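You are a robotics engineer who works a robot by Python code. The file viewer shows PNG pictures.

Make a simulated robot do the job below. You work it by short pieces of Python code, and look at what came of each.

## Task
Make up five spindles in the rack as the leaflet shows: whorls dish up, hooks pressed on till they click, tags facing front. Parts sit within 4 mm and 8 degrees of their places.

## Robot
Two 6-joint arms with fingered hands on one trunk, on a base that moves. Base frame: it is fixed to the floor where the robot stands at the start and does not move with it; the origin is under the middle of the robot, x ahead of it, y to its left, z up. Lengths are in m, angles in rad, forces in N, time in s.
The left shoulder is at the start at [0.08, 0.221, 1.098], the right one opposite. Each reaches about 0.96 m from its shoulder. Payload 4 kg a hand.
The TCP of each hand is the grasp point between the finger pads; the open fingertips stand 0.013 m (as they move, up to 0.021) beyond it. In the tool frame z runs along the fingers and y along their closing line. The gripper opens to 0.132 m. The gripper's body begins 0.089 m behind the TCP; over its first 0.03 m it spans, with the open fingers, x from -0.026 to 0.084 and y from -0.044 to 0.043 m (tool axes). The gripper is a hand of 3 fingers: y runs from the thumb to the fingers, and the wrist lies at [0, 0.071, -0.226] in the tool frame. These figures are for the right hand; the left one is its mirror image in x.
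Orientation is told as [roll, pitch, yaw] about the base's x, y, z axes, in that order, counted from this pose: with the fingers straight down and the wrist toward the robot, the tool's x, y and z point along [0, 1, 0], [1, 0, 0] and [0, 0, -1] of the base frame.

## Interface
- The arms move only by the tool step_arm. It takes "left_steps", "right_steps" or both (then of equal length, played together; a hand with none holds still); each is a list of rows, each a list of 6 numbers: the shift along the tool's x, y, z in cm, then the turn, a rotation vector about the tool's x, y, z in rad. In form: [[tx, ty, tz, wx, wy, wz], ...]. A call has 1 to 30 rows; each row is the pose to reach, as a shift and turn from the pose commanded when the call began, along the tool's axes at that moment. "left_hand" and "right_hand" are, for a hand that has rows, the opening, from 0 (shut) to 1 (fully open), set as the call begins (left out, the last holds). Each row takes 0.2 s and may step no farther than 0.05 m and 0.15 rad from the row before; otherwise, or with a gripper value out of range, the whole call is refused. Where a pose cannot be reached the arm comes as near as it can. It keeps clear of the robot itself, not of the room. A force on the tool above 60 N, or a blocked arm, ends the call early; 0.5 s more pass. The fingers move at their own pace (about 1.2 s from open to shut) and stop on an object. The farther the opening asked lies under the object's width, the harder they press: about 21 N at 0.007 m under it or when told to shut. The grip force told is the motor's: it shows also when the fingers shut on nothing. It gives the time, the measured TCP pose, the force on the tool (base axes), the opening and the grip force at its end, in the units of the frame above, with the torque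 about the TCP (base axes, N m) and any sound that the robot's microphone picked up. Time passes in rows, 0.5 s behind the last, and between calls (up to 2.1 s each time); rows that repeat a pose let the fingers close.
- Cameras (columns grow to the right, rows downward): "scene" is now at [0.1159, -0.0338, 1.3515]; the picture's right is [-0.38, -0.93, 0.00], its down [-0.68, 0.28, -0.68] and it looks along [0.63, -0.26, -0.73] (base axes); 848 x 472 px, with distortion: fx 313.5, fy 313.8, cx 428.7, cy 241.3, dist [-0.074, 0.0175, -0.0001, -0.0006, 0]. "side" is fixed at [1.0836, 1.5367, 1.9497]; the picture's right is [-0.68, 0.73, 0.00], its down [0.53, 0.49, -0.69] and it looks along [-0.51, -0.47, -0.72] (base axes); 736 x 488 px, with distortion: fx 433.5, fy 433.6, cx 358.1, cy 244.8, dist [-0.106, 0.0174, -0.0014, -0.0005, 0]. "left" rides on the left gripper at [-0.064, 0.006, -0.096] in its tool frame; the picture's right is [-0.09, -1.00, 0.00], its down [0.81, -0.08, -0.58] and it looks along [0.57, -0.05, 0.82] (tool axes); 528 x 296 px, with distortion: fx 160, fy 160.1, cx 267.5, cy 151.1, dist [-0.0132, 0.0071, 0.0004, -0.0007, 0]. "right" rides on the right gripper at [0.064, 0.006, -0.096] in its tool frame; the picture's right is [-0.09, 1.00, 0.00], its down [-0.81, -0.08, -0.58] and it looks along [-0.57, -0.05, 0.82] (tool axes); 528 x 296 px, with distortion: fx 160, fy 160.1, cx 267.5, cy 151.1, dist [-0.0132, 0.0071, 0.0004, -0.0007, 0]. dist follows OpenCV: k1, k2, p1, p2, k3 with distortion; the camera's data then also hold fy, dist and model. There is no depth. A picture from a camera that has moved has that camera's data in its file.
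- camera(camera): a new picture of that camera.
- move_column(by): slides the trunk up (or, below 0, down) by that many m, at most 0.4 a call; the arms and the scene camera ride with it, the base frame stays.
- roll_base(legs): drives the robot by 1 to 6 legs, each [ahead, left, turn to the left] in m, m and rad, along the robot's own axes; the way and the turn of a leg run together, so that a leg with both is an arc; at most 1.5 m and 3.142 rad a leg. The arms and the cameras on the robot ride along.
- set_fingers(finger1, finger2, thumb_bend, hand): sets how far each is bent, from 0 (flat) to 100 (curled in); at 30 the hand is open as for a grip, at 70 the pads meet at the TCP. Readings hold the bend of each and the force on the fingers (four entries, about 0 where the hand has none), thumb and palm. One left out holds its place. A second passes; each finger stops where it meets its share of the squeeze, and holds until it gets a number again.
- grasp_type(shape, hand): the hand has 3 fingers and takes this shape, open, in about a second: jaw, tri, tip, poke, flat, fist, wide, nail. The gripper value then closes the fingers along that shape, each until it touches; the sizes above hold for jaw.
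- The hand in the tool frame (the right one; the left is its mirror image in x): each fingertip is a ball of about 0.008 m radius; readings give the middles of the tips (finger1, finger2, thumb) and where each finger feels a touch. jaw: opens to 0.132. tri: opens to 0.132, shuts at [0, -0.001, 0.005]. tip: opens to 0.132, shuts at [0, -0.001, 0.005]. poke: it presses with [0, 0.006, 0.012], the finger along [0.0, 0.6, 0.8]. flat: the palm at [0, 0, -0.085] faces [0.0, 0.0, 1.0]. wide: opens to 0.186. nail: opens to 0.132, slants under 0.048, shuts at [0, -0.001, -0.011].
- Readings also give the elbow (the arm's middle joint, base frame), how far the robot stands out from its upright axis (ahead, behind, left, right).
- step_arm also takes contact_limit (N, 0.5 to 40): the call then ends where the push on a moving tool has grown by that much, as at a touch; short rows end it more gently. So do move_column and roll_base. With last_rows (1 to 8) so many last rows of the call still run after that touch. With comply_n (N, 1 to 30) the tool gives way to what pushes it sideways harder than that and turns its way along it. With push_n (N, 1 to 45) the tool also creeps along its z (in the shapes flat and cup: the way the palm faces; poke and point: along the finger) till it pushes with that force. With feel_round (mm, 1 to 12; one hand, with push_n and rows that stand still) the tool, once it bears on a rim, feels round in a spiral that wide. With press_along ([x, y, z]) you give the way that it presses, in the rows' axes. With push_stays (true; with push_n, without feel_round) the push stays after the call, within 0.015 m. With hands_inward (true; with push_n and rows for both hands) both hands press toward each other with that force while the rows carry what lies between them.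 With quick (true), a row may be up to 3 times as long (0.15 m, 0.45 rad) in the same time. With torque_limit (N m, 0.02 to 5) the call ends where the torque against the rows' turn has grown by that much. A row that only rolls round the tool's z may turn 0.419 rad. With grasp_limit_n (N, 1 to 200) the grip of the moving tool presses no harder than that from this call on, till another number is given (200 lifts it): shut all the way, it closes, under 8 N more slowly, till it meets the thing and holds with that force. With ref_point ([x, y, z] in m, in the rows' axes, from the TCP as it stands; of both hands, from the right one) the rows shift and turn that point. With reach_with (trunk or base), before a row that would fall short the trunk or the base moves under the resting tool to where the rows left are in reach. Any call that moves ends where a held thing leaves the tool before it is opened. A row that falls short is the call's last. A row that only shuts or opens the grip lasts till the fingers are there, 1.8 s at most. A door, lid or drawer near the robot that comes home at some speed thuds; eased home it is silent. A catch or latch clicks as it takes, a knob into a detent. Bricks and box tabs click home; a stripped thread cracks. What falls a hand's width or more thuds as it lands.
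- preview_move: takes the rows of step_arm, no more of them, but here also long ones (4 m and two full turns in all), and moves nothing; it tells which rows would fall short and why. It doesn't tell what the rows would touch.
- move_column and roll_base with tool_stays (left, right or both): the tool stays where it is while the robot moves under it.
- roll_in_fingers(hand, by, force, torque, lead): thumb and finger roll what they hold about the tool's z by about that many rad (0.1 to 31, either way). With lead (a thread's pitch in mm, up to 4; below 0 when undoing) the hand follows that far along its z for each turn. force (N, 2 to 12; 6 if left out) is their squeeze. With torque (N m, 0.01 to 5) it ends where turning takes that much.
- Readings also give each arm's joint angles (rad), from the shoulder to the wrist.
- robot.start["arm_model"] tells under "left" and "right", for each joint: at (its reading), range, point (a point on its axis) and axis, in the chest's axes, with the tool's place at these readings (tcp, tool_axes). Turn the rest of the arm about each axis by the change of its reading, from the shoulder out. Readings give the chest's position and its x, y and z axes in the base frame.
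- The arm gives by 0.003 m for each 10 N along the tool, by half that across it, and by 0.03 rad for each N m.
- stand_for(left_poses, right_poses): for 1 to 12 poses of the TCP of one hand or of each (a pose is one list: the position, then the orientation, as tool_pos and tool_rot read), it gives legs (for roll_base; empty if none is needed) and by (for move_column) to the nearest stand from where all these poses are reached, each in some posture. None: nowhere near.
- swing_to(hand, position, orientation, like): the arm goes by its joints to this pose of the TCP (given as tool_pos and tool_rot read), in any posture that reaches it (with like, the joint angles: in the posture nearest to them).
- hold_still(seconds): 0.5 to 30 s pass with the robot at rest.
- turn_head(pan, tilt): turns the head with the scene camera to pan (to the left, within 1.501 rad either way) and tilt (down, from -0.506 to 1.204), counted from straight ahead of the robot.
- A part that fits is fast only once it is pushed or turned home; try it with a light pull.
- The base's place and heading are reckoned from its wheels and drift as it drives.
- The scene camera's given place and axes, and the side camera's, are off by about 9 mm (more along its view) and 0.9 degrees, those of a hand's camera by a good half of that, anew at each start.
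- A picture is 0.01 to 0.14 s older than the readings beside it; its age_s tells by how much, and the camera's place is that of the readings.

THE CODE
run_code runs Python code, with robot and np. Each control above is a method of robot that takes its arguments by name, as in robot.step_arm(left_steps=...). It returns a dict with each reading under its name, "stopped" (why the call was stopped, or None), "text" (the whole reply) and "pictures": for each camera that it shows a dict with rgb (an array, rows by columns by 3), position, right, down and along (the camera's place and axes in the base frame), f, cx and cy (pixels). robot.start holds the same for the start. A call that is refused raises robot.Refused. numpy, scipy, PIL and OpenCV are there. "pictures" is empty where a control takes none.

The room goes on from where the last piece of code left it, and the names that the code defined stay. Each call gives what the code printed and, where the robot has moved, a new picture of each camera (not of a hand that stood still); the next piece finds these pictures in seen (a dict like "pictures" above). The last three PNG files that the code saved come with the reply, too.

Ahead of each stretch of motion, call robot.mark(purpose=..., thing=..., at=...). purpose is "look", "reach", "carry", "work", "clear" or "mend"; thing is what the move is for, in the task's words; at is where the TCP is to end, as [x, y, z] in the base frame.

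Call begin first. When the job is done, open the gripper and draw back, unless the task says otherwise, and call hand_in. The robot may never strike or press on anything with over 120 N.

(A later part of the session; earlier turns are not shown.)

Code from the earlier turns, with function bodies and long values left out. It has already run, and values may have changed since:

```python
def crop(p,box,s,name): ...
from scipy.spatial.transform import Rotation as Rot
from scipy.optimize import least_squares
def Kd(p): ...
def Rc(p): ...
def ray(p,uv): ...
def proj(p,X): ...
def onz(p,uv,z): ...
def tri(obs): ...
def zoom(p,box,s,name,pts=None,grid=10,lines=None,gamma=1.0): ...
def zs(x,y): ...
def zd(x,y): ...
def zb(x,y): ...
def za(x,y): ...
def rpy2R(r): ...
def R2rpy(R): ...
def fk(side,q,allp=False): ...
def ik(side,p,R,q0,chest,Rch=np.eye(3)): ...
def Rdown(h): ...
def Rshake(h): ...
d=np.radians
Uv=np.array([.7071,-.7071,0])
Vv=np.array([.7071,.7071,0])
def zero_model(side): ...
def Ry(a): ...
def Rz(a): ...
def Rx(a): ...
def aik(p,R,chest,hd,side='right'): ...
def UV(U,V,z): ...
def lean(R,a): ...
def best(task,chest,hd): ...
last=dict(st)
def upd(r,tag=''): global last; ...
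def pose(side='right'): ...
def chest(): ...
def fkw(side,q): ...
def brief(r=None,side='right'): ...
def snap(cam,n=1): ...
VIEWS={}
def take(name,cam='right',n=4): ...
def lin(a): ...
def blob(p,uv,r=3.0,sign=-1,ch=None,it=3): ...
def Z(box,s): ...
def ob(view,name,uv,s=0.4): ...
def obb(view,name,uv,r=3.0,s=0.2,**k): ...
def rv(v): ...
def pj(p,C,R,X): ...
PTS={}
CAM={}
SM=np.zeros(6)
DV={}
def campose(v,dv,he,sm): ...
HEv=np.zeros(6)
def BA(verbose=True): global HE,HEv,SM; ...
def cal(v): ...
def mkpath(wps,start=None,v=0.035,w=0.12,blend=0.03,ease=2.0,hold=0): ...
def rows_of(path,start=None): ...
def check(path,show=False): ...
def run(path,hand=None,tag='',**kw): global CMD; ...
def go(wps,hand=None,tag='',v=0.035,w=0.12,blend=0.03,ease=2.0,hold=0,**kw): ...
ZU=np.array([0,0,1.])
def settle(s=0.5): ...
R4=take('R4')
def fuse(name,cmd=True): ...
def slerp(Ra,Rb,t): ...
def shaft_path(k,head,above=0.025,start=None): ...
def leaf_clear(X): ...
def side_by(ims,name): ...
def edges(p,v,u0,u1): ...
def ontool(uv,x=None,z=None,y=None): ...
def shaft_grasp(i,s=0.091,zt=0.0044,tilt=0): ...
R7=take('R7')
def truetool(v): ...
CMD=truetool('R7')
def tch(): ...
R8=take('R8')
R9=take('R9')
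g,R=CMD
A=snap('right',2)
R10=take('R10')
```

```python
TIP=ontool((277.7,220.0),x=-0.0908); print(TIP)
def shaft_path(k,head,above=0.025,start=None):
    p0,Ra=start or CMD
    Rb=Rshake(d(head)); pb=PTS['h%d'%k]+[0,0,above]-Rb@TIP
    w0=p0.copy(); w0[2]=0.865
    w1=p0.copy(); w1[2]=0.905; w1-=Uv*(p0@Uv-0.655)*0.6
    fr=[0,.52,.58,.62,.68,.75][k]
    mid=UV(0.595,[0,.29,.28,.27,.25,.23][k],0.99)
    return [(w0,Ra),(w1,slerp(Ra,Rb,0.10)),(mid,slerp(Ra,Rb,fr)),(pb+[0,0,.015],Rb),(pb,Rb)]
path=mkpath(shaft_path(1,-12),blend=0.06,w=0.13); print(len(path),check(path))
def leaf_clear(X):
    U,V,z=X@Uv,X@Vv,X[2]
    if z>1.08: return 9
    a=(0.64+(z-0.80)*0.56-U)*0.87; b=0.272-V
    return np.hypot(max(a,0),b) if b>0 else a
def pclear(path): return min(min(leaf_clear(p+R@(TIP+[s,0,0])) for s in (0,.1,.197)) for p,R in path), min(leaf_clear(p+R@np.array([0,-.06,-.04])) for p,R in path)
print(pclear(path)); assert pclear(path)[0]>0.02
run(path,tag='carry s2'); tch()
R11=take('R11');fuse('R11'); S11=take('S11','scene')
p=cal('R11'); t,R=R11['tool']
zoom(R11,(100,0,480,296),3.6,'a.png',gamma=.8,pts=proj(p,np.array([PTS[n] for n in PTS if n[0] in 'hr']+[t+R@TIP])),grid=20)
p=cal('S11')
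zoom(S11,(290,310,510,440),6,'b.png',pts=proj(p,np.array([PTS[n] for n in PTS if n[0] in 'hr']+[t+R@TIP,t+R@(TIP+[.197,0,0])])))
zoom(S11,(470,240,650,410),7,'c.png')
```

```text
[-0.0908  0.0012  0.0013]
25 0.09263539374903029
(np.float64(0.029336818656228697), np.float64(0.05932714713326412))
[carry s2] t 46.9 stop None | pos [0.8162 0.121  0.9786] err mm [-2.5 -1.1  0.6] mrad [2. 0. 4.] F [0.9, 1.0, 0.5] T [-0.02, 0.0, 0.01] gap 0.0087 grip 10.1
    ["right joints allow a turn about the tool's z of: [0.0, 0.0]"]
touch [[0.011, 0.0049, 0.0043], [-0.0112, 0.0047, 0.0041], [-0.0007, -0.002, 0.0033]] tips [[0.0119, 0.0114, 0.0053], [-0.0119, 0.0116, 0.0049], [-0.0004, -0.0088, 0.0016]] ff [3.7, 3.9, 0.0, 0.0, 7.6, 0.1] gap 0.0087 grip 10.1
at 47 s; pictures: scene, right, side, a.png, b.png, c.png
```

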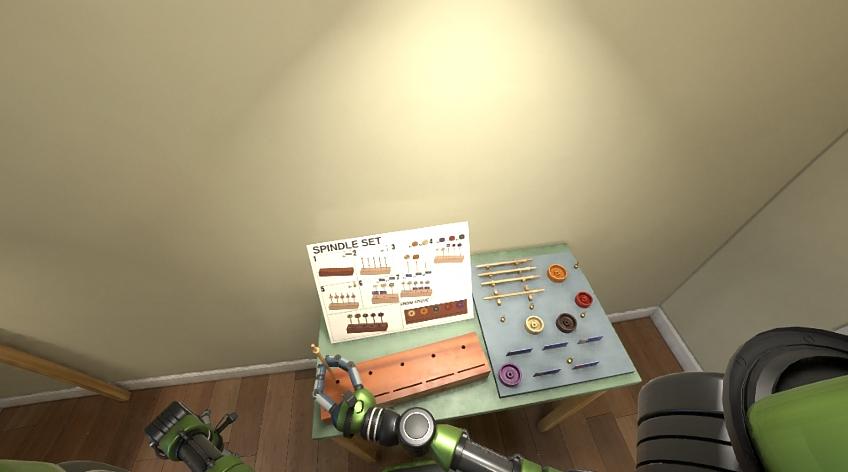

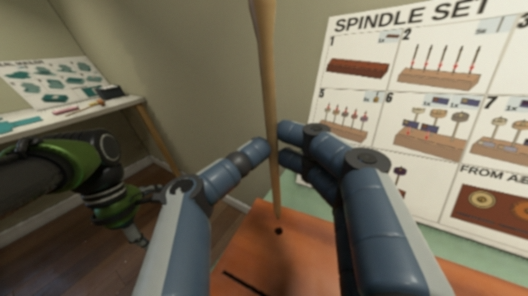

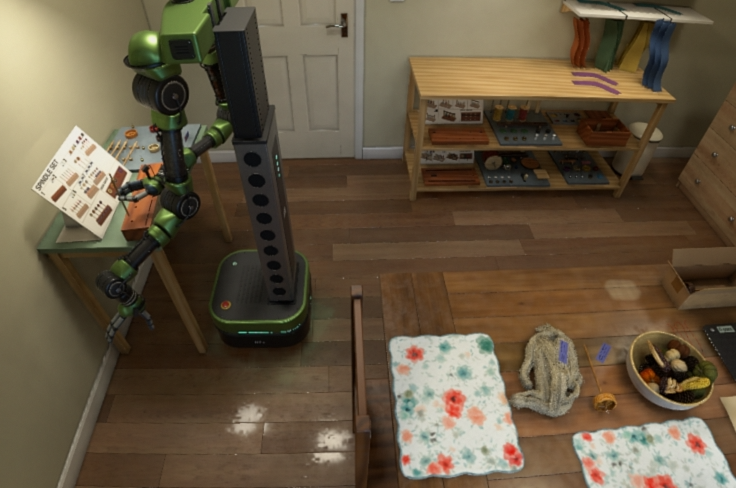

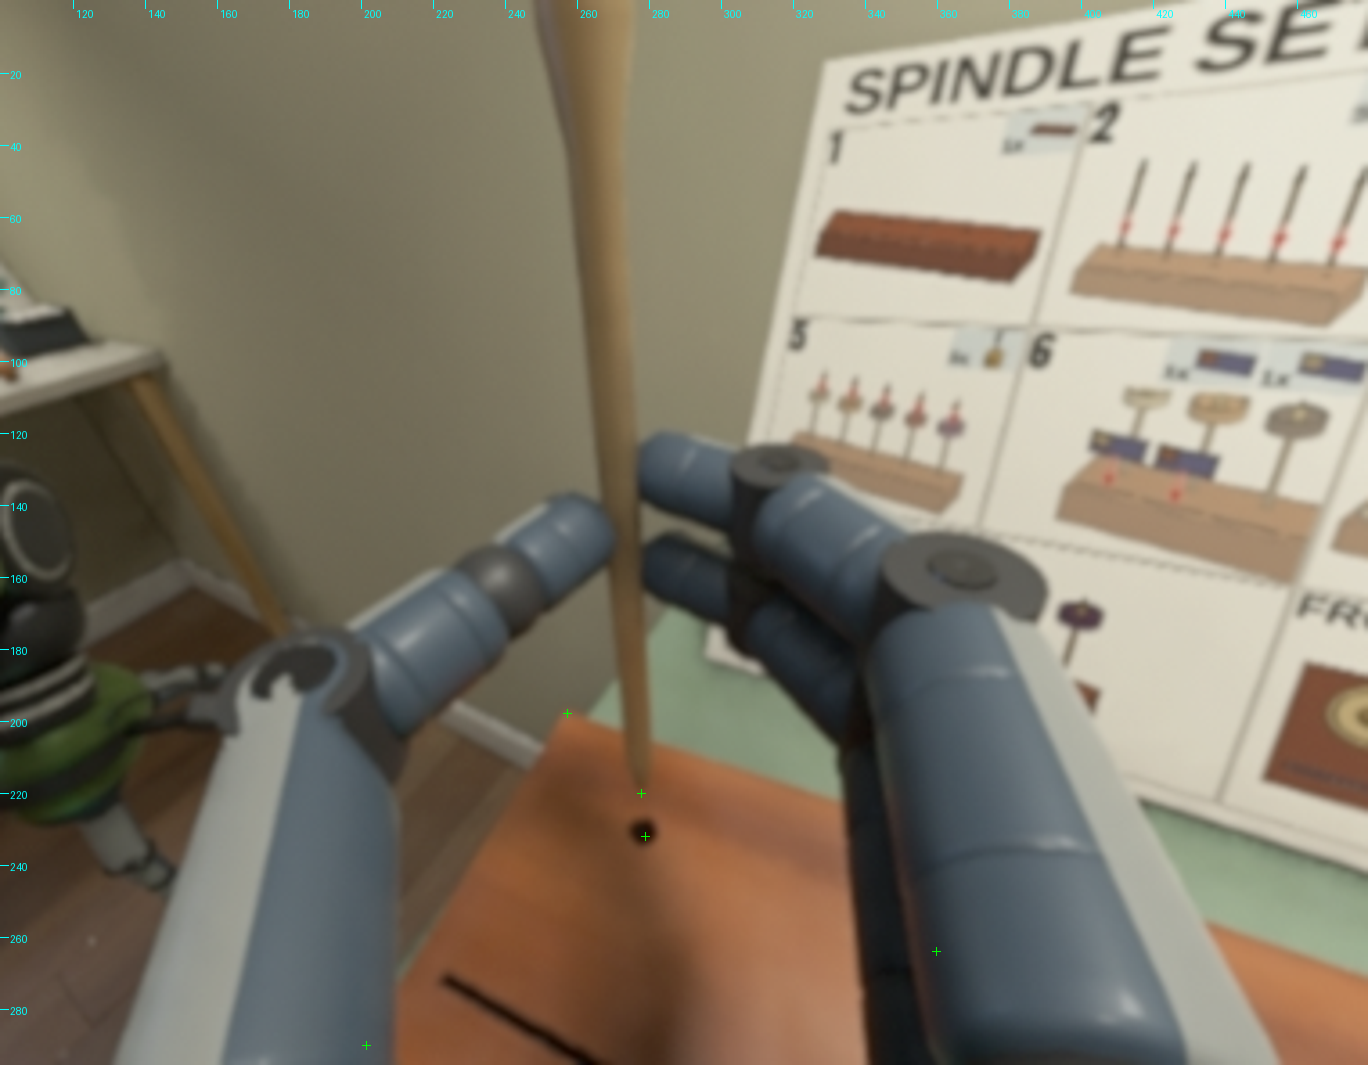

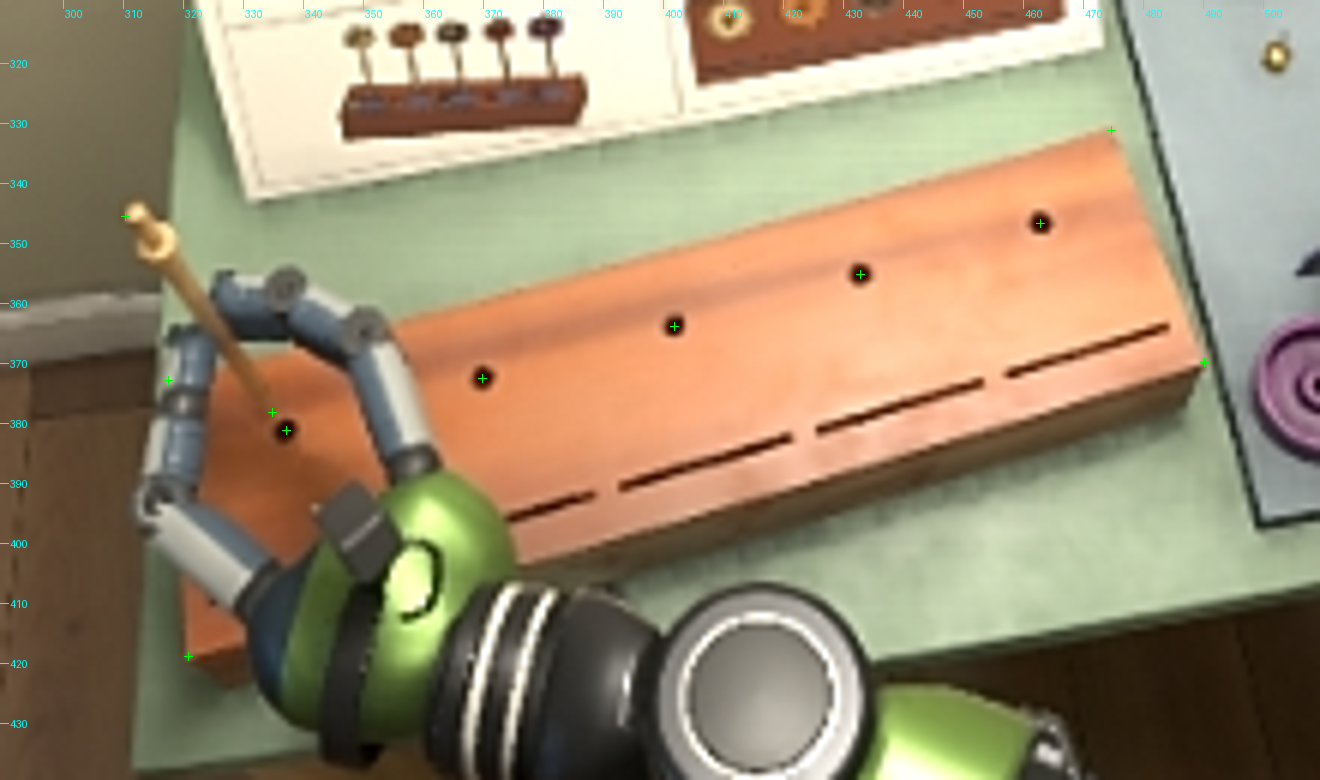

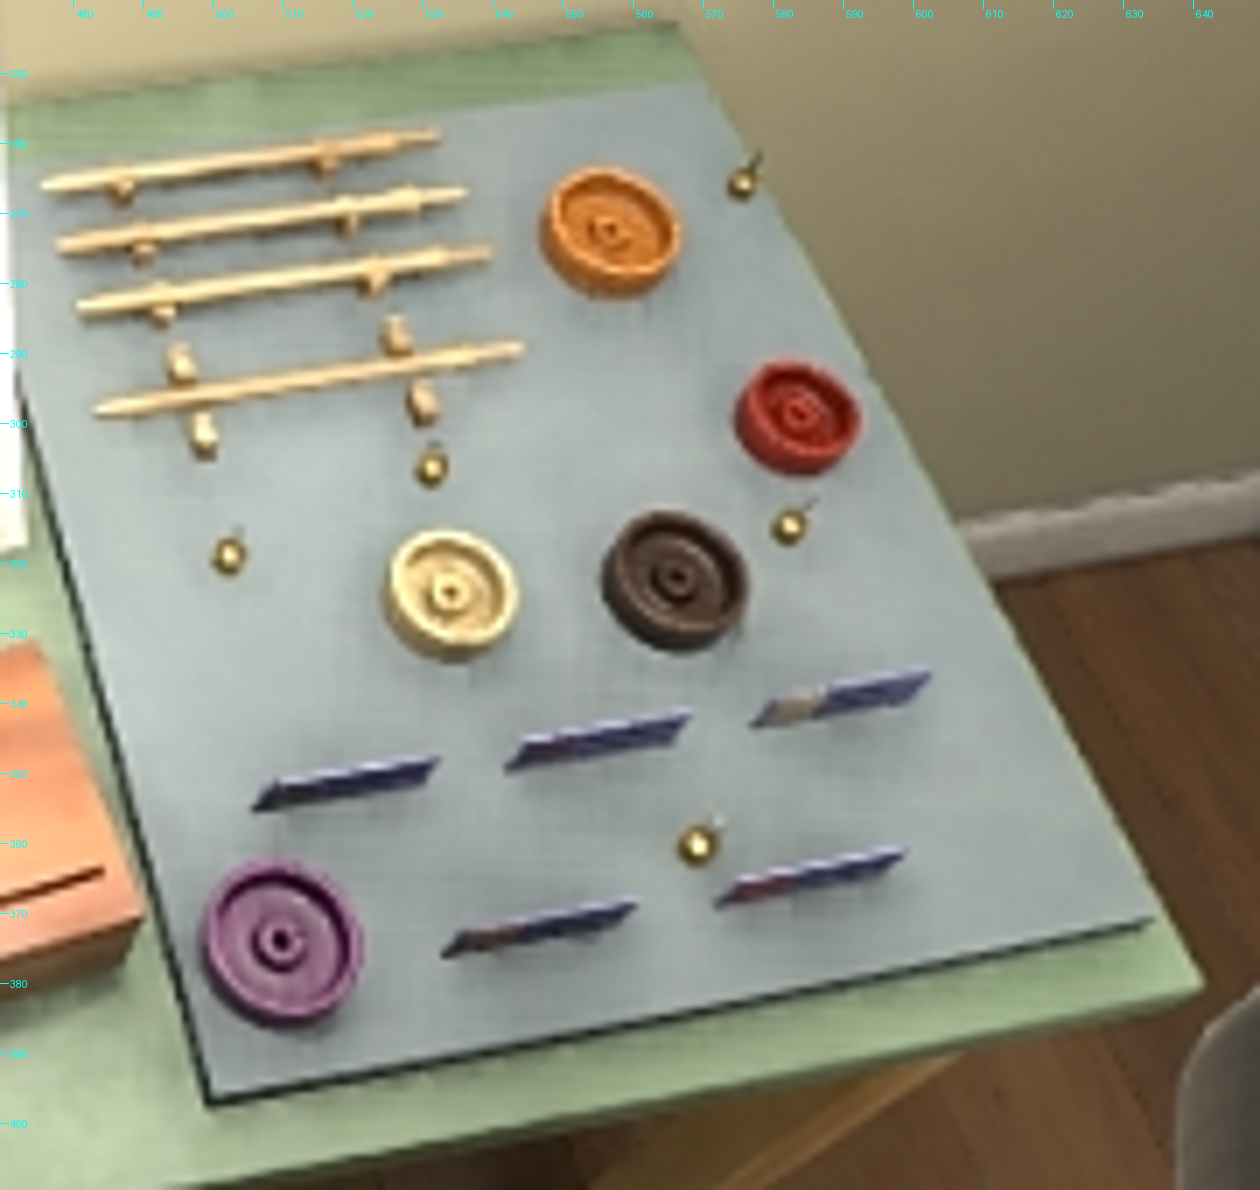

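```python
z=Z((100,0),3.6); obb('R11','h1',z(643,831),5.5,s=.25); ob('R11','rBL',z(563,711),.8)
z=Z((290,310),6)
for i,q in enumerate([(286,430),(482,377),(673,325),(859,274),(1040,223)]): obb('S11','h%d'%(i+1),z(*q),3.0,s=.2 if i else .3)
z=Z((470,240),7)
for n,q in [('k1',(229,555)),('k2',(431,468)),('k3',(698,845)),('k4',(790,526)),('k5',(742,183))]: ob('S11',n,z(*q))
obb('S11','wP',z(281,940),2);obb('S11','wR',z(799,413),1.6,s=.4);obb('S11','wM',z(451,593),1.6);obb('S11','wW',z(677,577),1.6,s=.3);obb('S11','wC',z(610,230),1.5,s=.3)
for i,(a,b) in enumerate([((74,306),(494,252)),((54,245),(468,192)),((38,186),(442,134))]): ob('S11','s%db'%(i+3),z(*a),.5); ob('S11','s%dt'%(i+3),z(*b),.5)
# slot ends
z1=Z((260,255),5.5); z2=Z((290,310),6)
e1=[(82,611),(330,548),(362,541),(603,480),(633,472),(866,411),(895,404),(1115,345),(1142,338),(1353,281)]
e2=[(208,601),(392,551),(416,545),(595,495),(619,488),(792,437),(814,431),(984,382),(1004,376),(1169,326)]
for i in range(10):
    n='l%d%s'%(i//2+1,'LR'[i%2]); ob('S1',n,z1(*e1[i]),.4); ob('S6',n,z2(*e2[i]),.4)
ob('R11','l1L',Z((100,0),3.6)(441,977),.6)
PTS.pop('wR',None)
ob('D0','wR',zd(806,105),.8)
BA(1)
def shaft_in_hand(v,sv,foot_uv,top_uv,x0):
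    t,R=truetool(v); p=cal(v); s=cal(sv); rgb=VIEWS[v]
    cs=[]
    for vv in (30,60,90):
        a=rgb['rgb'][vv-2:vv+3,240:290].astype(float).mean(0); 
    return
t,R=truetool('R11'); print('true-cmd',1000*(t-CMD[0]),1000*Rot.from_matrix(R@CMD[1].T).as_rotvec())
print('hole in tool',R.T@(PTS['h1']-t),'up in tool',R.T@ZU)
TIP=ontool((277.7,220.0),x=-0.0908); print('foot',TIP)
vtop=ray(cal('S11'),Z((290,310),6)(135,211)); C=CAM['S11'][0]; a=R.T@(C-t); b=R.T@vtop; top=a+b*(0.106-a[0])/b[0]; print('top',top)
print([ontool(uv,z=0.003) for uv in [(262,5),(265.5,50),(269,100),(275.5,190)]])
side_by([zoom(p,(255,190,300,240),12,None,gamma=.7) for p in (R10,R11)],'a.png')
```

```text
cost 41.63699620060242 609 HE [-0.7624 -1.8532  2.9207  2.9925  2.1275 -2.2543] sd [0.5578 0.6379 0.5969 1.9627 1.8389 2.0465]
SM [  1.8713  -1.31   -14.7115  -5.0602 -16.664   -6.5666]
D0 [-12.3  19.3   8.5   1.6   0.3  15.2] rms 0.24 []
R1 [ 0.2  0.2  0.2  0.  -0.3  0.3] rms 0.14 []
R11 [-0.2 -0.  -0.  -0.   0.1 -0.1] rms 0.29 []
R2 [ 0.4  0.4 -0.1 -0.1 -0.2  0.4] rms 0.23 []
R3 [-0.  -0.3 -0.1 -0.1 -0.  -0.2] rms 0.15 []
R4 [-0.4 -0.2  0.  -0.3  0.1 -0.2] rms 0.2 []
R5 [ 0.3 -0.2 -0.5  0.2  0.1 -0.4] rms 0.25 []
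R6 [-0.   0.4  1.  -1.5 -0.7  1. ] rms 0.31 []
R7 [-0.2  0.2 -0.6  0.9  0.3 -0.5] rms 0.36 []
S0 [ 5.7 -4.6 -0.6 -0.7 -0.9 13.1] rms 0.2 []
S1 [-0.1  0.1  0.5  0.7  0.1  0.5] rms 0.23 []
S11 [ 0.2 -0.4 -0.1  0.4 -0.  -0.1] rms 0.11 []
S2 [-0.2 -0.1  0.5  0.1 -0.   0.6] rms 0.17 []
S6 [-0.2  0.7  0.5  0.3  0.2 -0.3] rms 0.09 []
true-cmd [-0.8723 -0.0295 -0.2596] [ 1.7217 -0.1041  1.8699]
hole in tool [-0.1154  0.0007  0.0029] up in tool [ 1.     -0.0017 -0.0003]
foot [-0.0908  0.0011  0.0011]
top [0.106  0.004  0.0024]
[array([0.0776, 0.0031, 0.003 ]), array([0.0601, 0.0029, 0.003 ]), array([0.0342, 0.0025, 0.003 ]), array([-0.0465,  0.0015,  0.003 ])]
at 47 s; pictures: a.png
```

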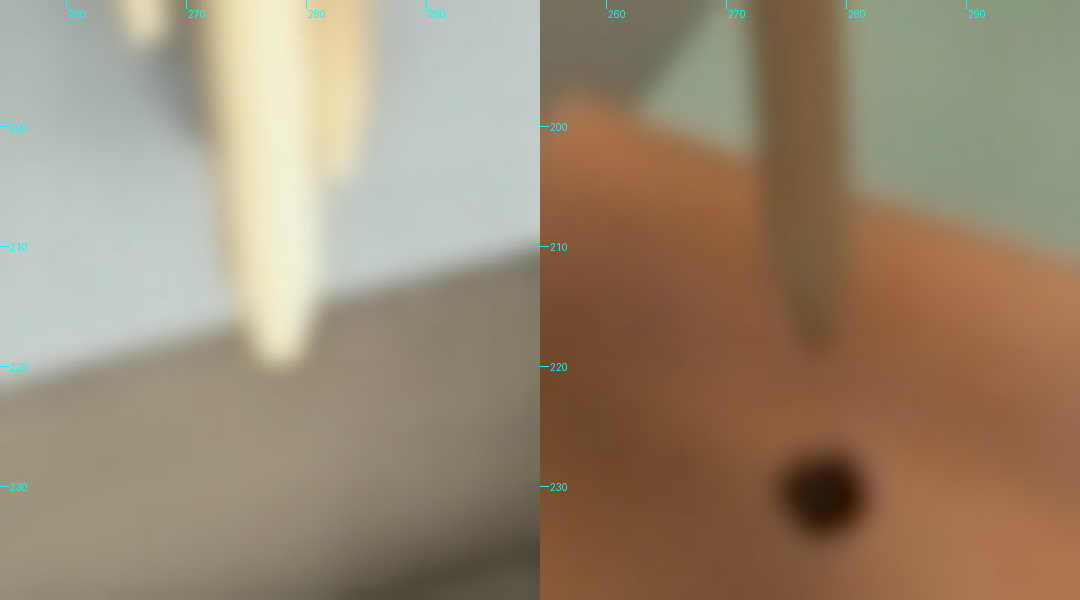

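```python
def align_R(R,axis_tool):
    a=R@axis_tool; a/=np.linalg.norm(a); w=np.cross(a,ZU); return rv(w)@R
CMD=truetool('R11')
FOOT=np.array([-0.090,0.0011,0.003]); AX=np.array([1,0.0147,-0.002])
Rb=align_R(CMD[1],AX); h=PTS['h1']
robot.mark(purpose='carry',thing='shaft into the left hole',at=(h+[0,0,-0.04]-Rb@FOOT).tolist())
path=[(h+[0,0,dz]-Rb@FOOT,Rb) for dz in [0.020,0.014,0.008,0.004,0.001,-0.002,-0.005,-0.008,-0.012,-0.016,-0.02]]
run(path,tag='insert',contact_limit=2.5); tch()
R12=take('R12');fuse('R12')
zoom(R12,(220,110,340,250),7,'a.png',gamma=.7)
```

```text
[insert] t 49.6 stop None | pos [0.8176 0.1233 0.9339] err mm [-0.6 -0.7  1.6] mrad [-0. -0.  1.] F [-0.1, 0.5, -0.1] T [-0.01, 0.03, 0.0] gap 0.0087 grip 9.9
    ["right joints allow a turn about the tool's z of: [0.524, 0.0]"]
touch [[0.0107, 0.0052, 0.0035], [-0.0119, 0.0058, 0.0041], [-0.0003, -0.0023, 0.0037]] tips [[0.0119, 0.0114, 0.0053], [-0.0119, 0.0116, 0.0049], [-0.0004, -0.0088, 0.0016]] ff [3.5, 4.2, 0.1, 0.0, 7.5, 0.0] gap 0.0087 grip 9.9
at 50 s; pictures: scene, right, side, a.png
```

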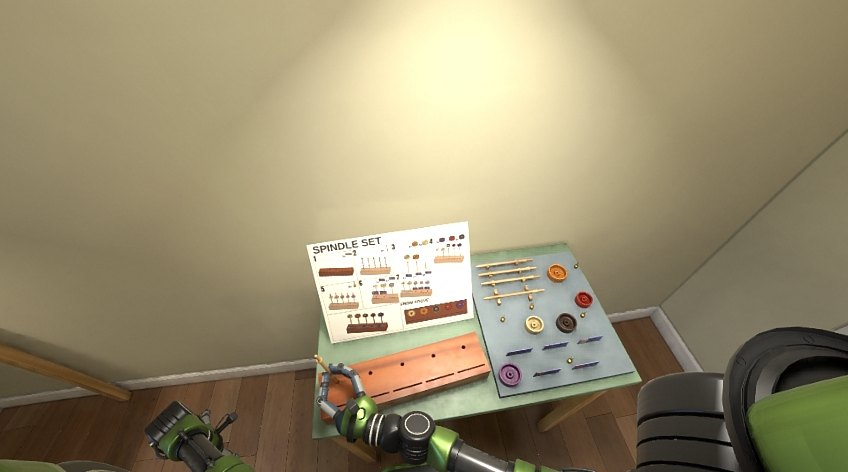

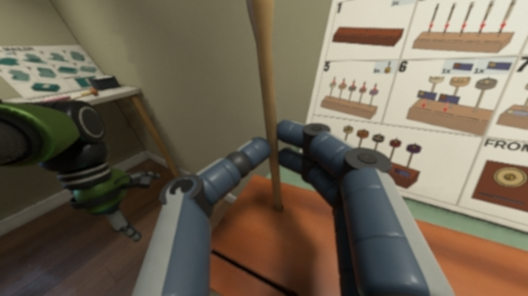

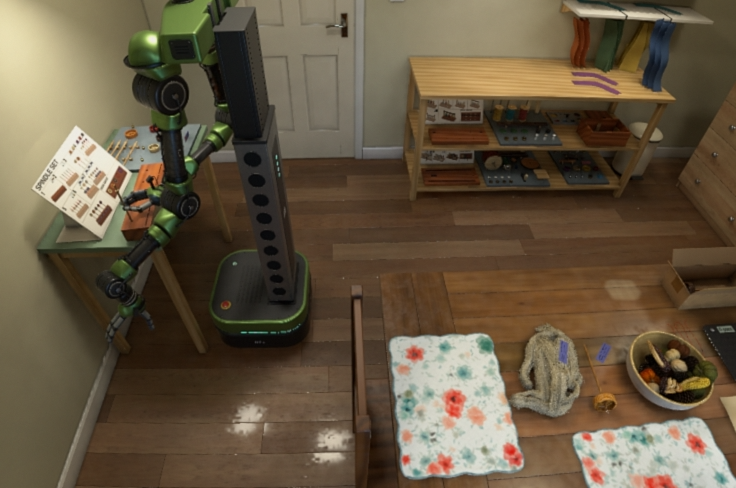

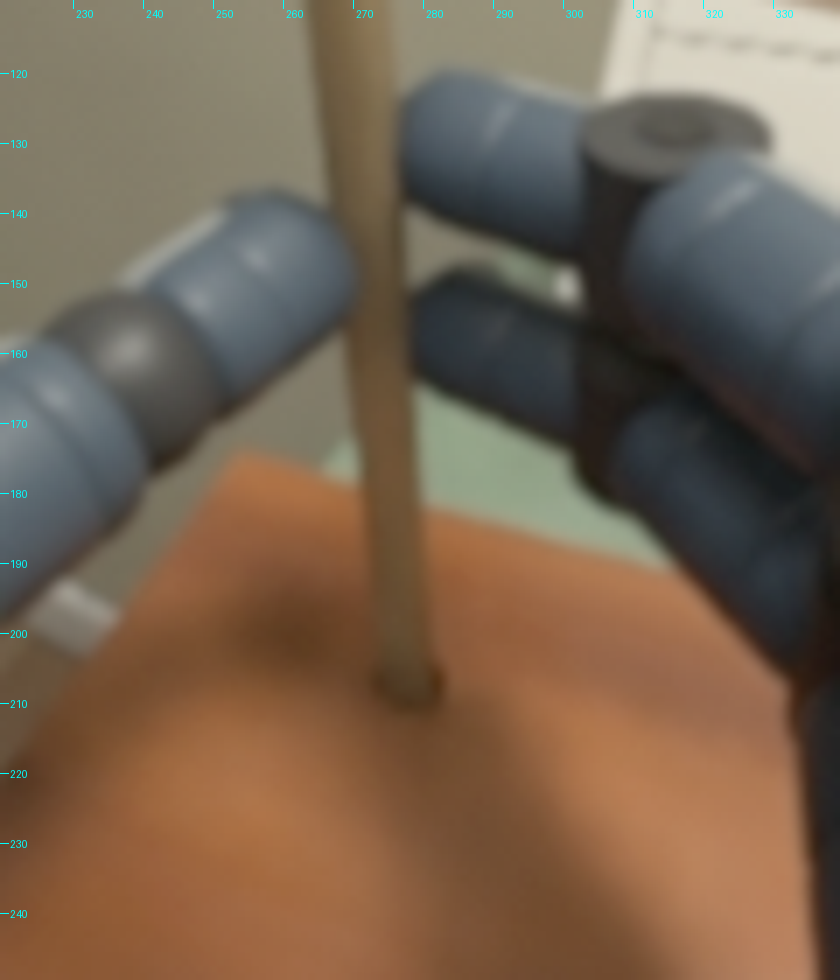

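```python
path=[(h+[0,0,-dz]-Rb@FOOT,Rb) for dz in np.arange(0.022,0.0561,0.002)]
run(path,tag='insert2',contact_limit=2.0); tch()
print('depth',h[2]-(pose()[0]+Rb@FOOT)[2])
R13=take('R13');fuse('R13',False)
zoom(R13,(200,0,380,296),4,'a.png',gamma=.7)
```

```text
[insert2] t 53.6 stop stopped in row 17 (right hand): the force on the tool changed by as much as was asked; the commanded pose now lies on the row's line, as far along as the tool got | pos [0.8173 0.1229 0.9034] err mm [-0.9 -1.1  7.1] mrad [-0. -0.  1.] F [0.6, -0.3, 0.9] T [-0.02, 0.03, -0.04] gap 0.0092 grip 9.7
    ["right joints allow a turn about the tool's z of: [0.349, 0.0]", "stopped in row 17 (right hand): the force on the tool changed by as much as was asked; the commanded pose now lies on the row's line, as far along as the tool got"]
touch [[0.0119, 0.006, 0.0039], [-0.0111, 0.0047, 0.0037], [-0.0003, -0.0023, 0.0034]] tips [[0.0119, 0.0114, 0.0053], [-0.0119, 0.0116, 0.0049], [-0.0004, -0.0088, 0.0016]] ff [3.9, 3.8, 0.0, 0.0, 7.6, 0.0] gap 0.0092 grip 9.7
depth 0.04890858655291408
at 54 s; pictures: scene, right, side, a.png
```

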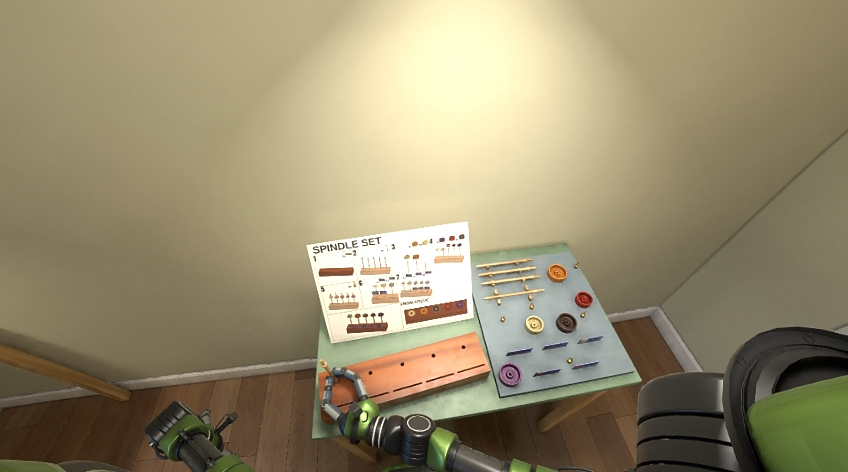

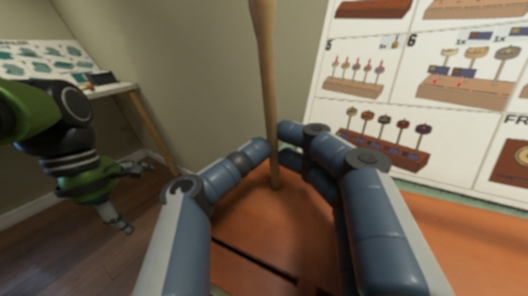

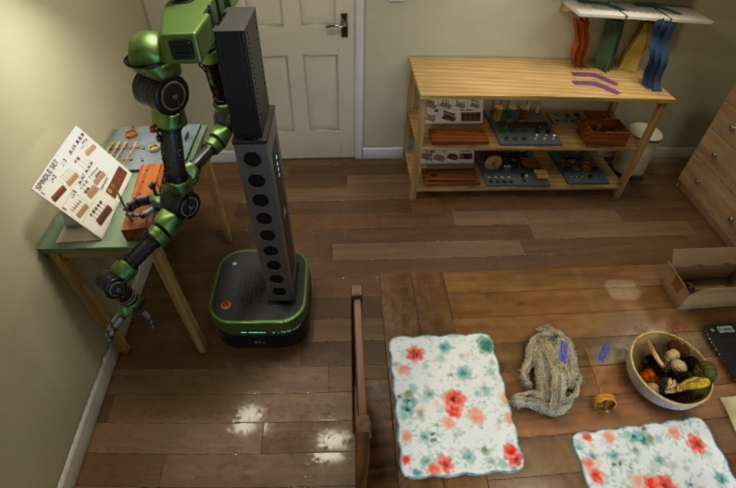

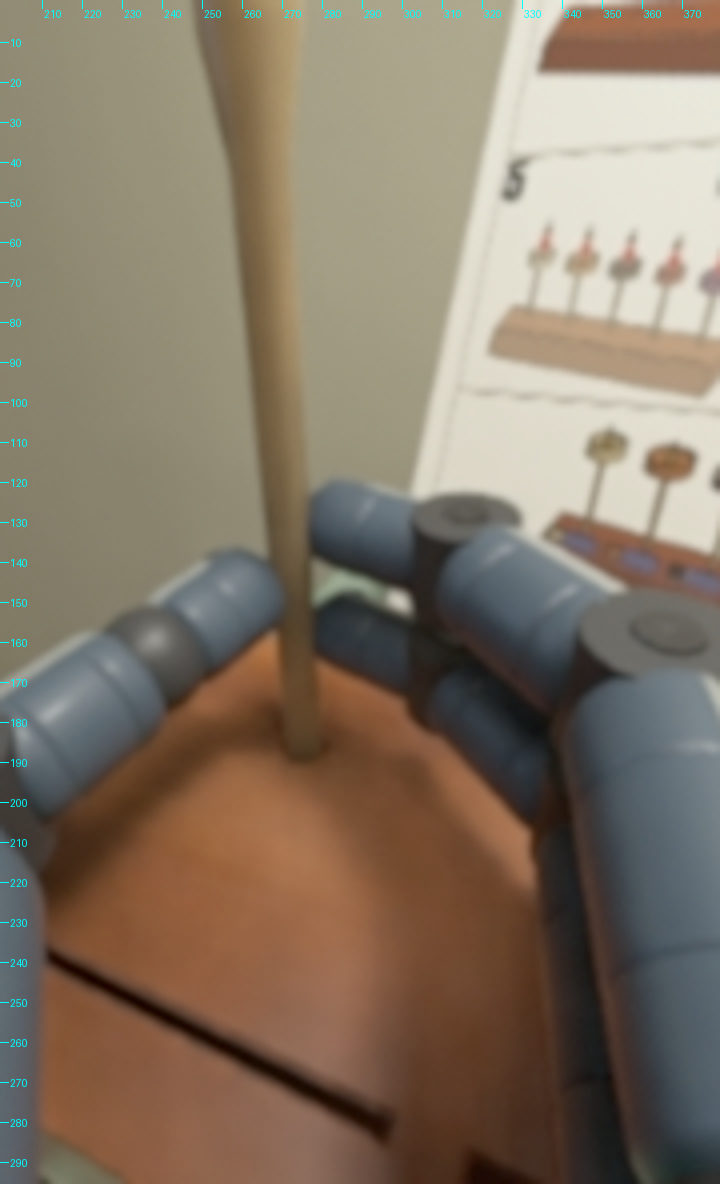

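```python
def after_stop(path):
    # commanded pose lies on the row's line: keep lateral and orientation, take depth from the readings
    global CMD
    p=path[-1][0].copy(); v=VIEWS[list(VIEWS)[-1]]; p[2]=(pose()[0][2]+v['camtcp'][2])/2 if 'camtcp' in v else pose()[0][2]; CMD=(p,path[-1][1].copy())
after_stop(path); print(CMD[0])
ZSH=0.8355
def back_to_shaft(i,k,tilt=3,zt=0.0025):
    p0,Ra=CMD; g,R=shaft_grasp(i,tilt=tilt,zt=zt)
    w0=p0-Ra[:,2]*0.035+[0,0,0.004]
    fr=[0,.52,.58,.62,.68,.75][k]
    mid=UV(0.585,[0,.29,.28,.27,.25,.23][k],0.955)
    w1=g+[0,0,0.065]-Uv*(g@Uv-0.655)*0.4
    return [(w0,Ra),(mid,slerp(R,Ra,fr)),(w1,slerp(R,Ra,0.08)),(g-R[:,2]*0.028,R)],g,R
wps,g,R=back_to_shaft(3,1)
path=[CMD]*2+mkpath(wps,blend=0.05,w=0.13); print(len(path),check(path),min(min(leaf_clear(p+R_@np.array(q)) for q in ([0,-.06,-.04],[0,-.02,.013],[-.03,-.04,-.1])) for p,R_ in path))
robot.mark(purpose='clear',thing='shaft in the left hole',at=wps[0][0].tolist())
run([CMD]*2+mkpath(wps[:1],ease=1),hand=0.14,tag='release')
robot.mark(purpose='reach',thing='next shaft',at=g.tolist())
go(wps[1:]+[(g,R)],tag='to s3',blend=0.05,w=0.13,ease=2.5)
R14=take('R14');fuse('R14'); p=cal('R14')
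zoom(R14,(0,0,528,240),2.8,'a.png',gamma=.7,pts=proj(p,np.array([PTS[n] for n in PTS])),grid=20)
print(R14['read'][0]-CMD[0],R14['camtcp']-CMD[0])
```

```text
[0.8182 0.124  0.9032]
26 0.12929686069114243 0.05432707829906234
[release] t 55.7 stop None | pos [0.7825 0.1311 0.9089] err mm [-1.5 -0.1  1.7] mrad [-0. -0.  1.] F [-0.4, 0.4, -0.6] T [0.0, 0.0, -0.01] gap 0.0192 grip 0.0
    ["right joints allow a turn about the tool's z of: [0.349, 0.0]"]
[to s3] t 61.1 stop None | pos [ 0.637  -0.4217  0.839 ] err mm [-0.6 -0.8  1. ] mrad [ 2. -3.  2.] F [-0.3, -0.2, 0.9] T [-0.02, 0.02, -0.04] gap 0.0192 grip 0.0
    ["right joints allow a turn about the tool's z of: [0.0, -2.094]"]
[-0.0006 -0.0008  0.001 ] [ 0.0013 -0.0004 -0.0006]
at 61 s; pictures: scene, right, side, a.png
```

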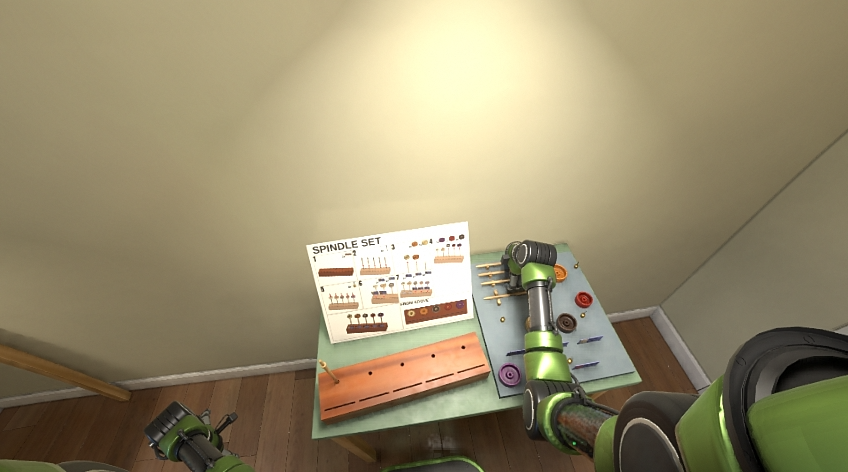

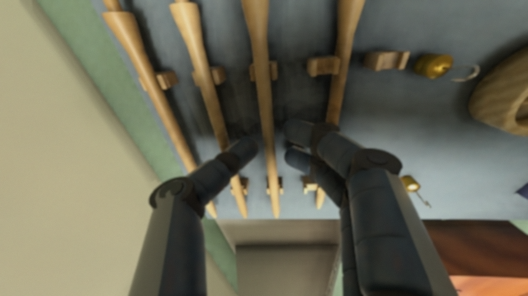

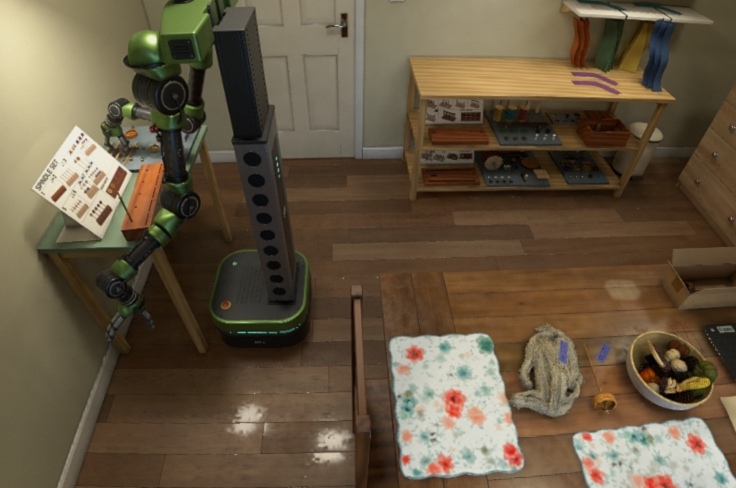

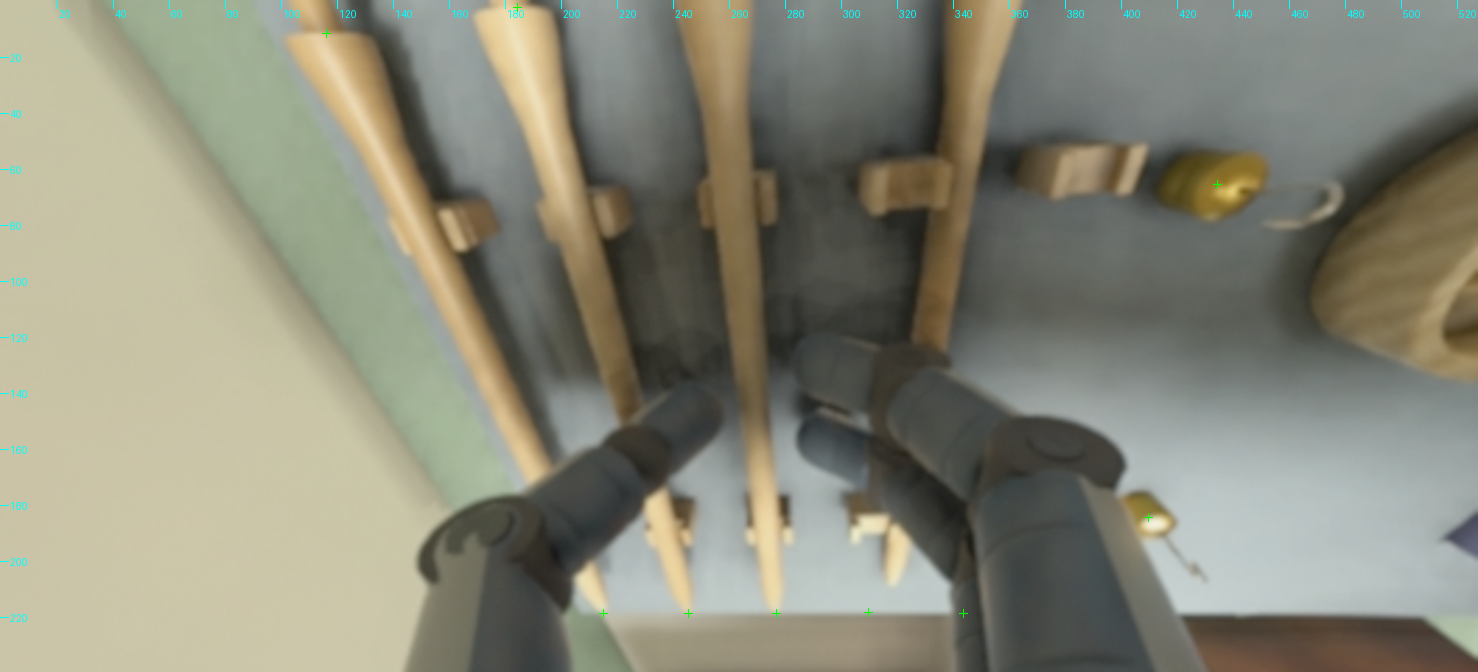

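```python
def locate(v,obs,prior=True):
    p=VIEWS[v]; X=np.array([PTS[n] for n in obs]); U=np.array([o[0] for o in obs.values()]); S=np.array([o[1] for o in obs.values()])
    f=lambda x:np.r_[((pj(p,*campose(v,x,HEv,SM),X)-U)/S[:,None]).ravel(),x/np.array([.0015]*3+[.002]*3)]
    s=least_squares(f,np.zeros(6),x_scale=.001,loss='soft_l1',f_scale=2); DV[v]=s.x; CAM[v]=campose(v,s.x,HEv,SM)
    for n,o in obs.items(): ob(v,n,*o)
    t,R=truetool(v); print('res',np.round(pj(p,*CAM[v],X)-U,1).tolist(),'true-cmd mm',np.round(1000*(t-p['cmd'][0]),1),'mrad',np.round(1000*Rot.from_matrix(R@p['cmd'][1].T).as_rotvec(),1))
z=Z((0,0),2.8)
locate('R14',{'s5c':(z(330,35),.8),'s4c':(z(515,10),.8),'s3b':(z(773,611),.8),'s4b':(z(686,611),.8),'k2':(z(1213,184),.8),'k1':(z(1147,514),.8)})
t,R=truetool('R14'); print(R.T@(PTS['s3b']-t),R.T@(PTS['s3c']-t))
side_by([zoom(p,(235,50,305,228),5.5,None,gamma=.45) for p in (R4,R7,R9,R14)],'a.png')
```

```text
res [[-0.6, -0.2], [0.6, -0.3], [1.0, 0.3], [0.8, 0.1], [-0.6, 0.1], [-0.4, 0.6]] true-cmd mm [-0.2  0.1  0.9] mrad [ 0.9 -2.   0.4]
[-0.0911 -0.      0.0037] [0.0821 0.0009 0.0031]
at 61 s; pictures: a.png
```

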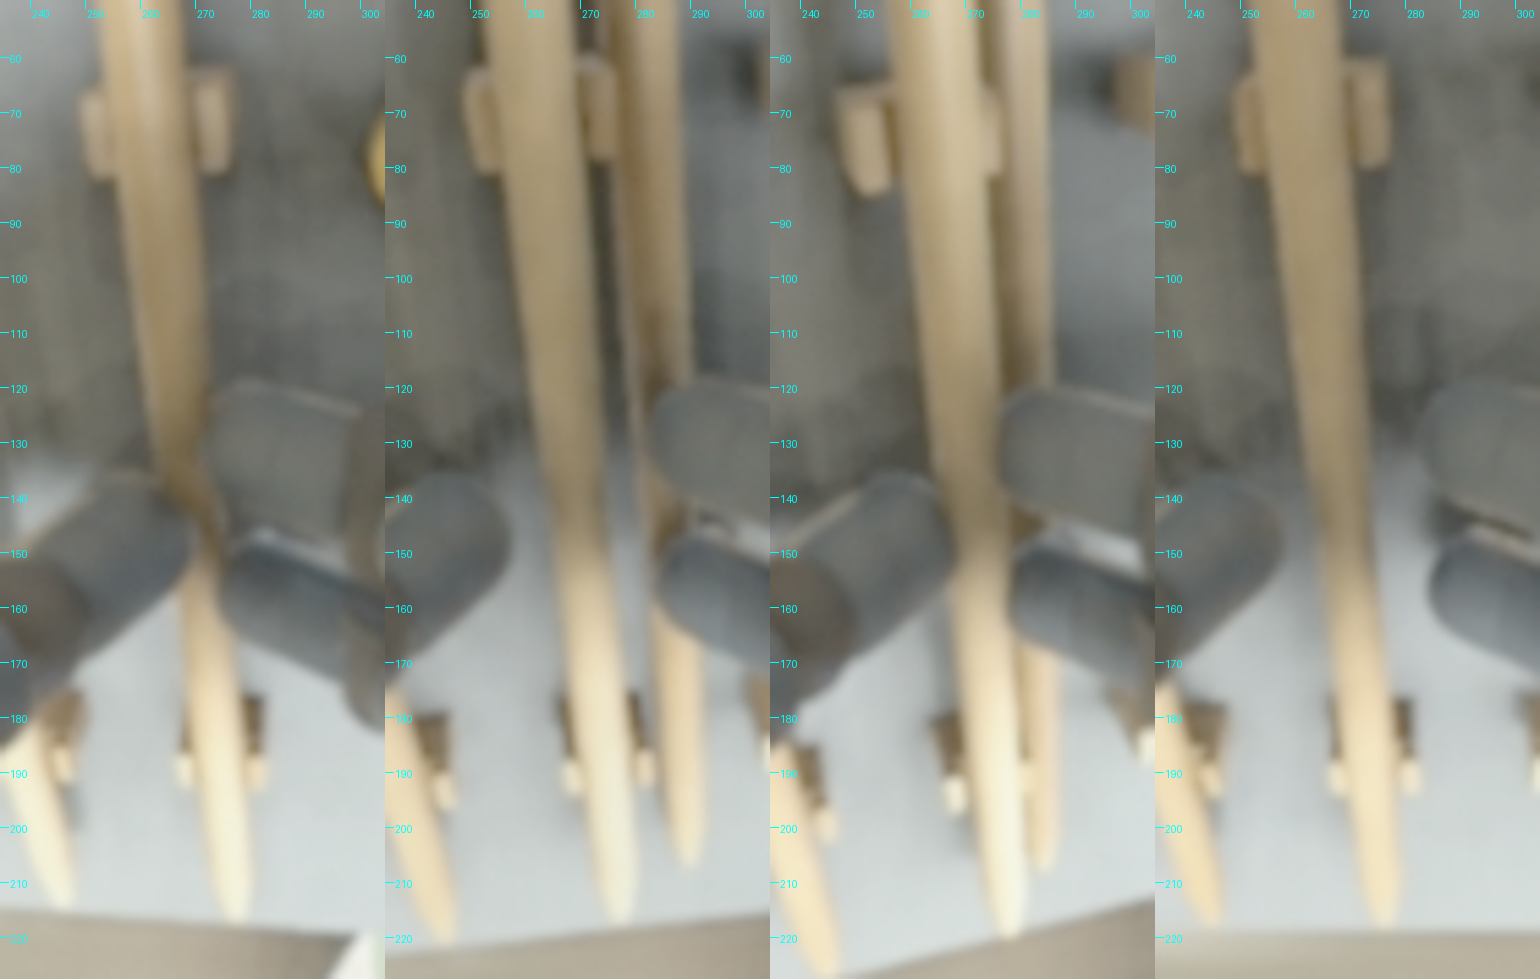

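```python
CMD=truetool('R14'); g,R=shaft_grasp(3,tilt=3,zt=0.0022); print(1000*(g-CMD[0]))
run([(g,R)]*2,hand=0,tag='grip s3'); tch()
if last['right_grip_force']<8: settle(1.0); tch()
R15=take('R15');fuse('R15')
side_by([zoom(p,(235,50,305,228),5.5,None,gamma=.45) for p in (R9,R15)],'a.png')
```

```text
[ 0.2219 -0.1151 -1.2352]
[grip s3] t 62.1 stop None | pos [ 0.637  -0.4215  0.8384] err mm [-0.6 -0.6  0.7] mrad [ 0. -3.  2.] F [0.2, 0.0, 0.2] T [0.04, 0.03, -0.01] gap 0.004 grip 9.2
    ["right joints allow a turn about the tool's z of: [0.0, -2.094]"]
touch [[0.0113, 0.003, 0.0049], [-0.0118, 0.003, 0.005], [-0.0008, -0.0047, 0.0047]] tips [[0.0113, 0.0094, 0.0056], [-0.0112, 0.0097, 0.0054], [0.0001, -0.0129, 0.0042]] ff [0.7, 0.6, 0.0, 0.0, 1.5, 0.1] gap 0.004 grip 9.2
at 62 s; pictures: scene, right, side, a.png
```

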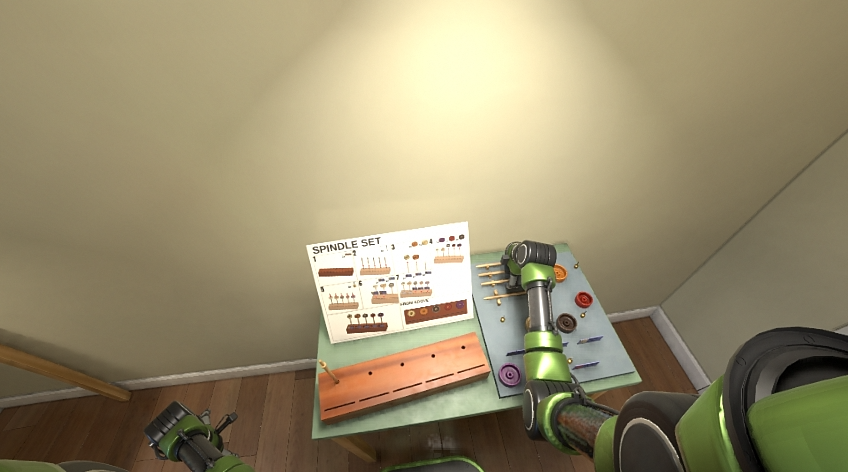

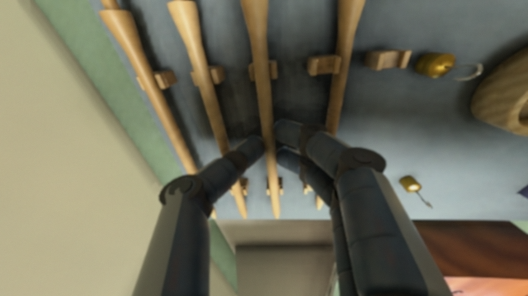

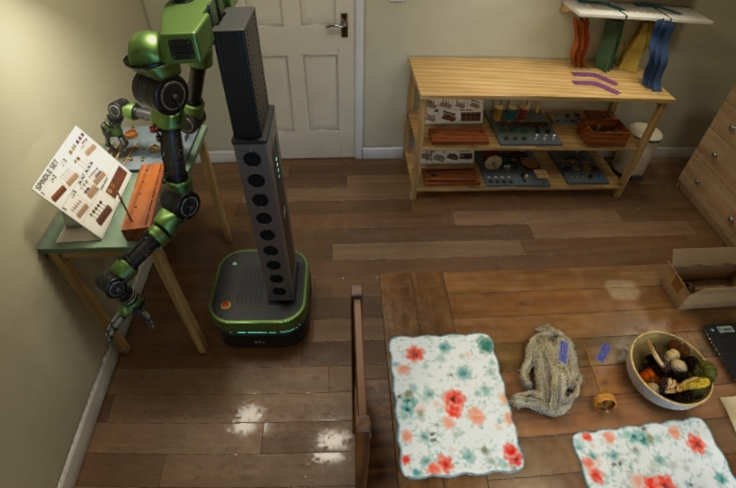

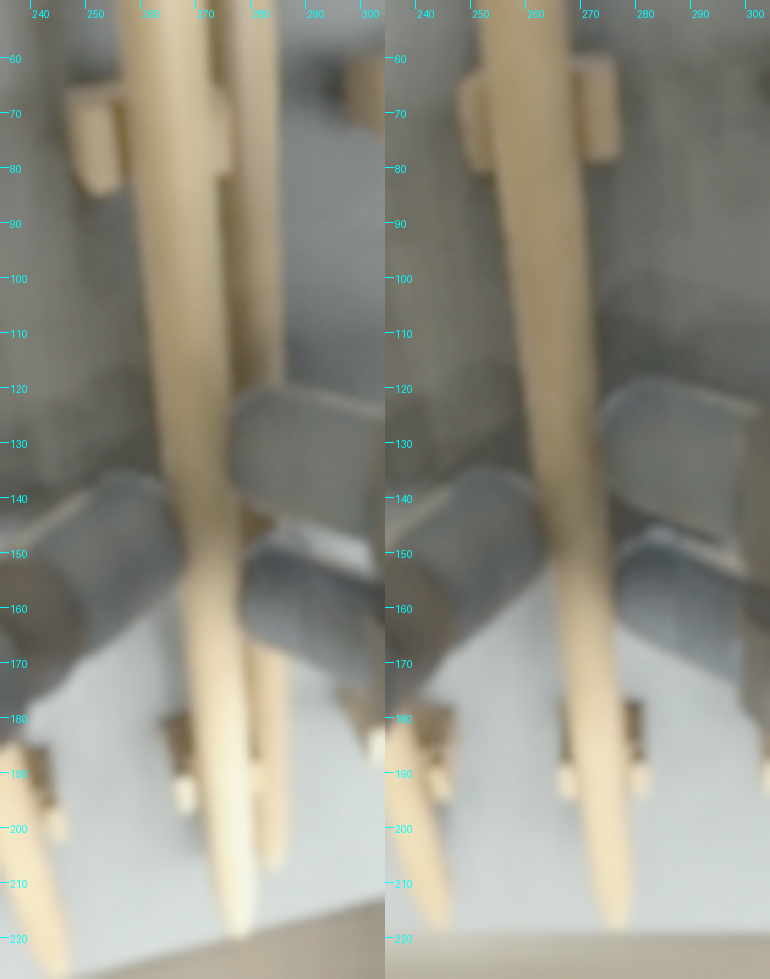

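```python
settle(1.0); tch()
R15=take('R15');fuse('R15')
side_by([zoom(p,(235,50,305,228),5.5,None,gamma=.45) for p in (R9,R15)],'a.png')
```

```text
still: pos [ 0.6372 -0.4216  0.8381] vs cmd mm [-0.4 -0.7  0.4] mrad [ 0. -3.  2.] F [0.4, -0.3, -0.9] gap 0.0042 grip 10.2 tips [[0.0122, 0.0089, 0.0046], [-0.0112, 0.0097, 0.0054], [-0.0002, -0.0096, 0.0045]] ff [5.2, 4.2, 0.0, 0.1, 9.8, 0.0]
touch [[0.0115, 0.0049, 0.0037], [-0.0118, 0.0031, 0.0041], [0.0001, -0.0033, 0.0034]] tips [[0.0122, 0.0089, 0.0046], [-0.0112, 0.0097, 0.0054], [-0.0002, -0.0096, 0.0045]] ff [5.2, 4.2, 0.0, 0.1, 9.8, 0.0] gap 0.0042 grip 10.2
at 63 s; pictures: scene, side, a.png
```

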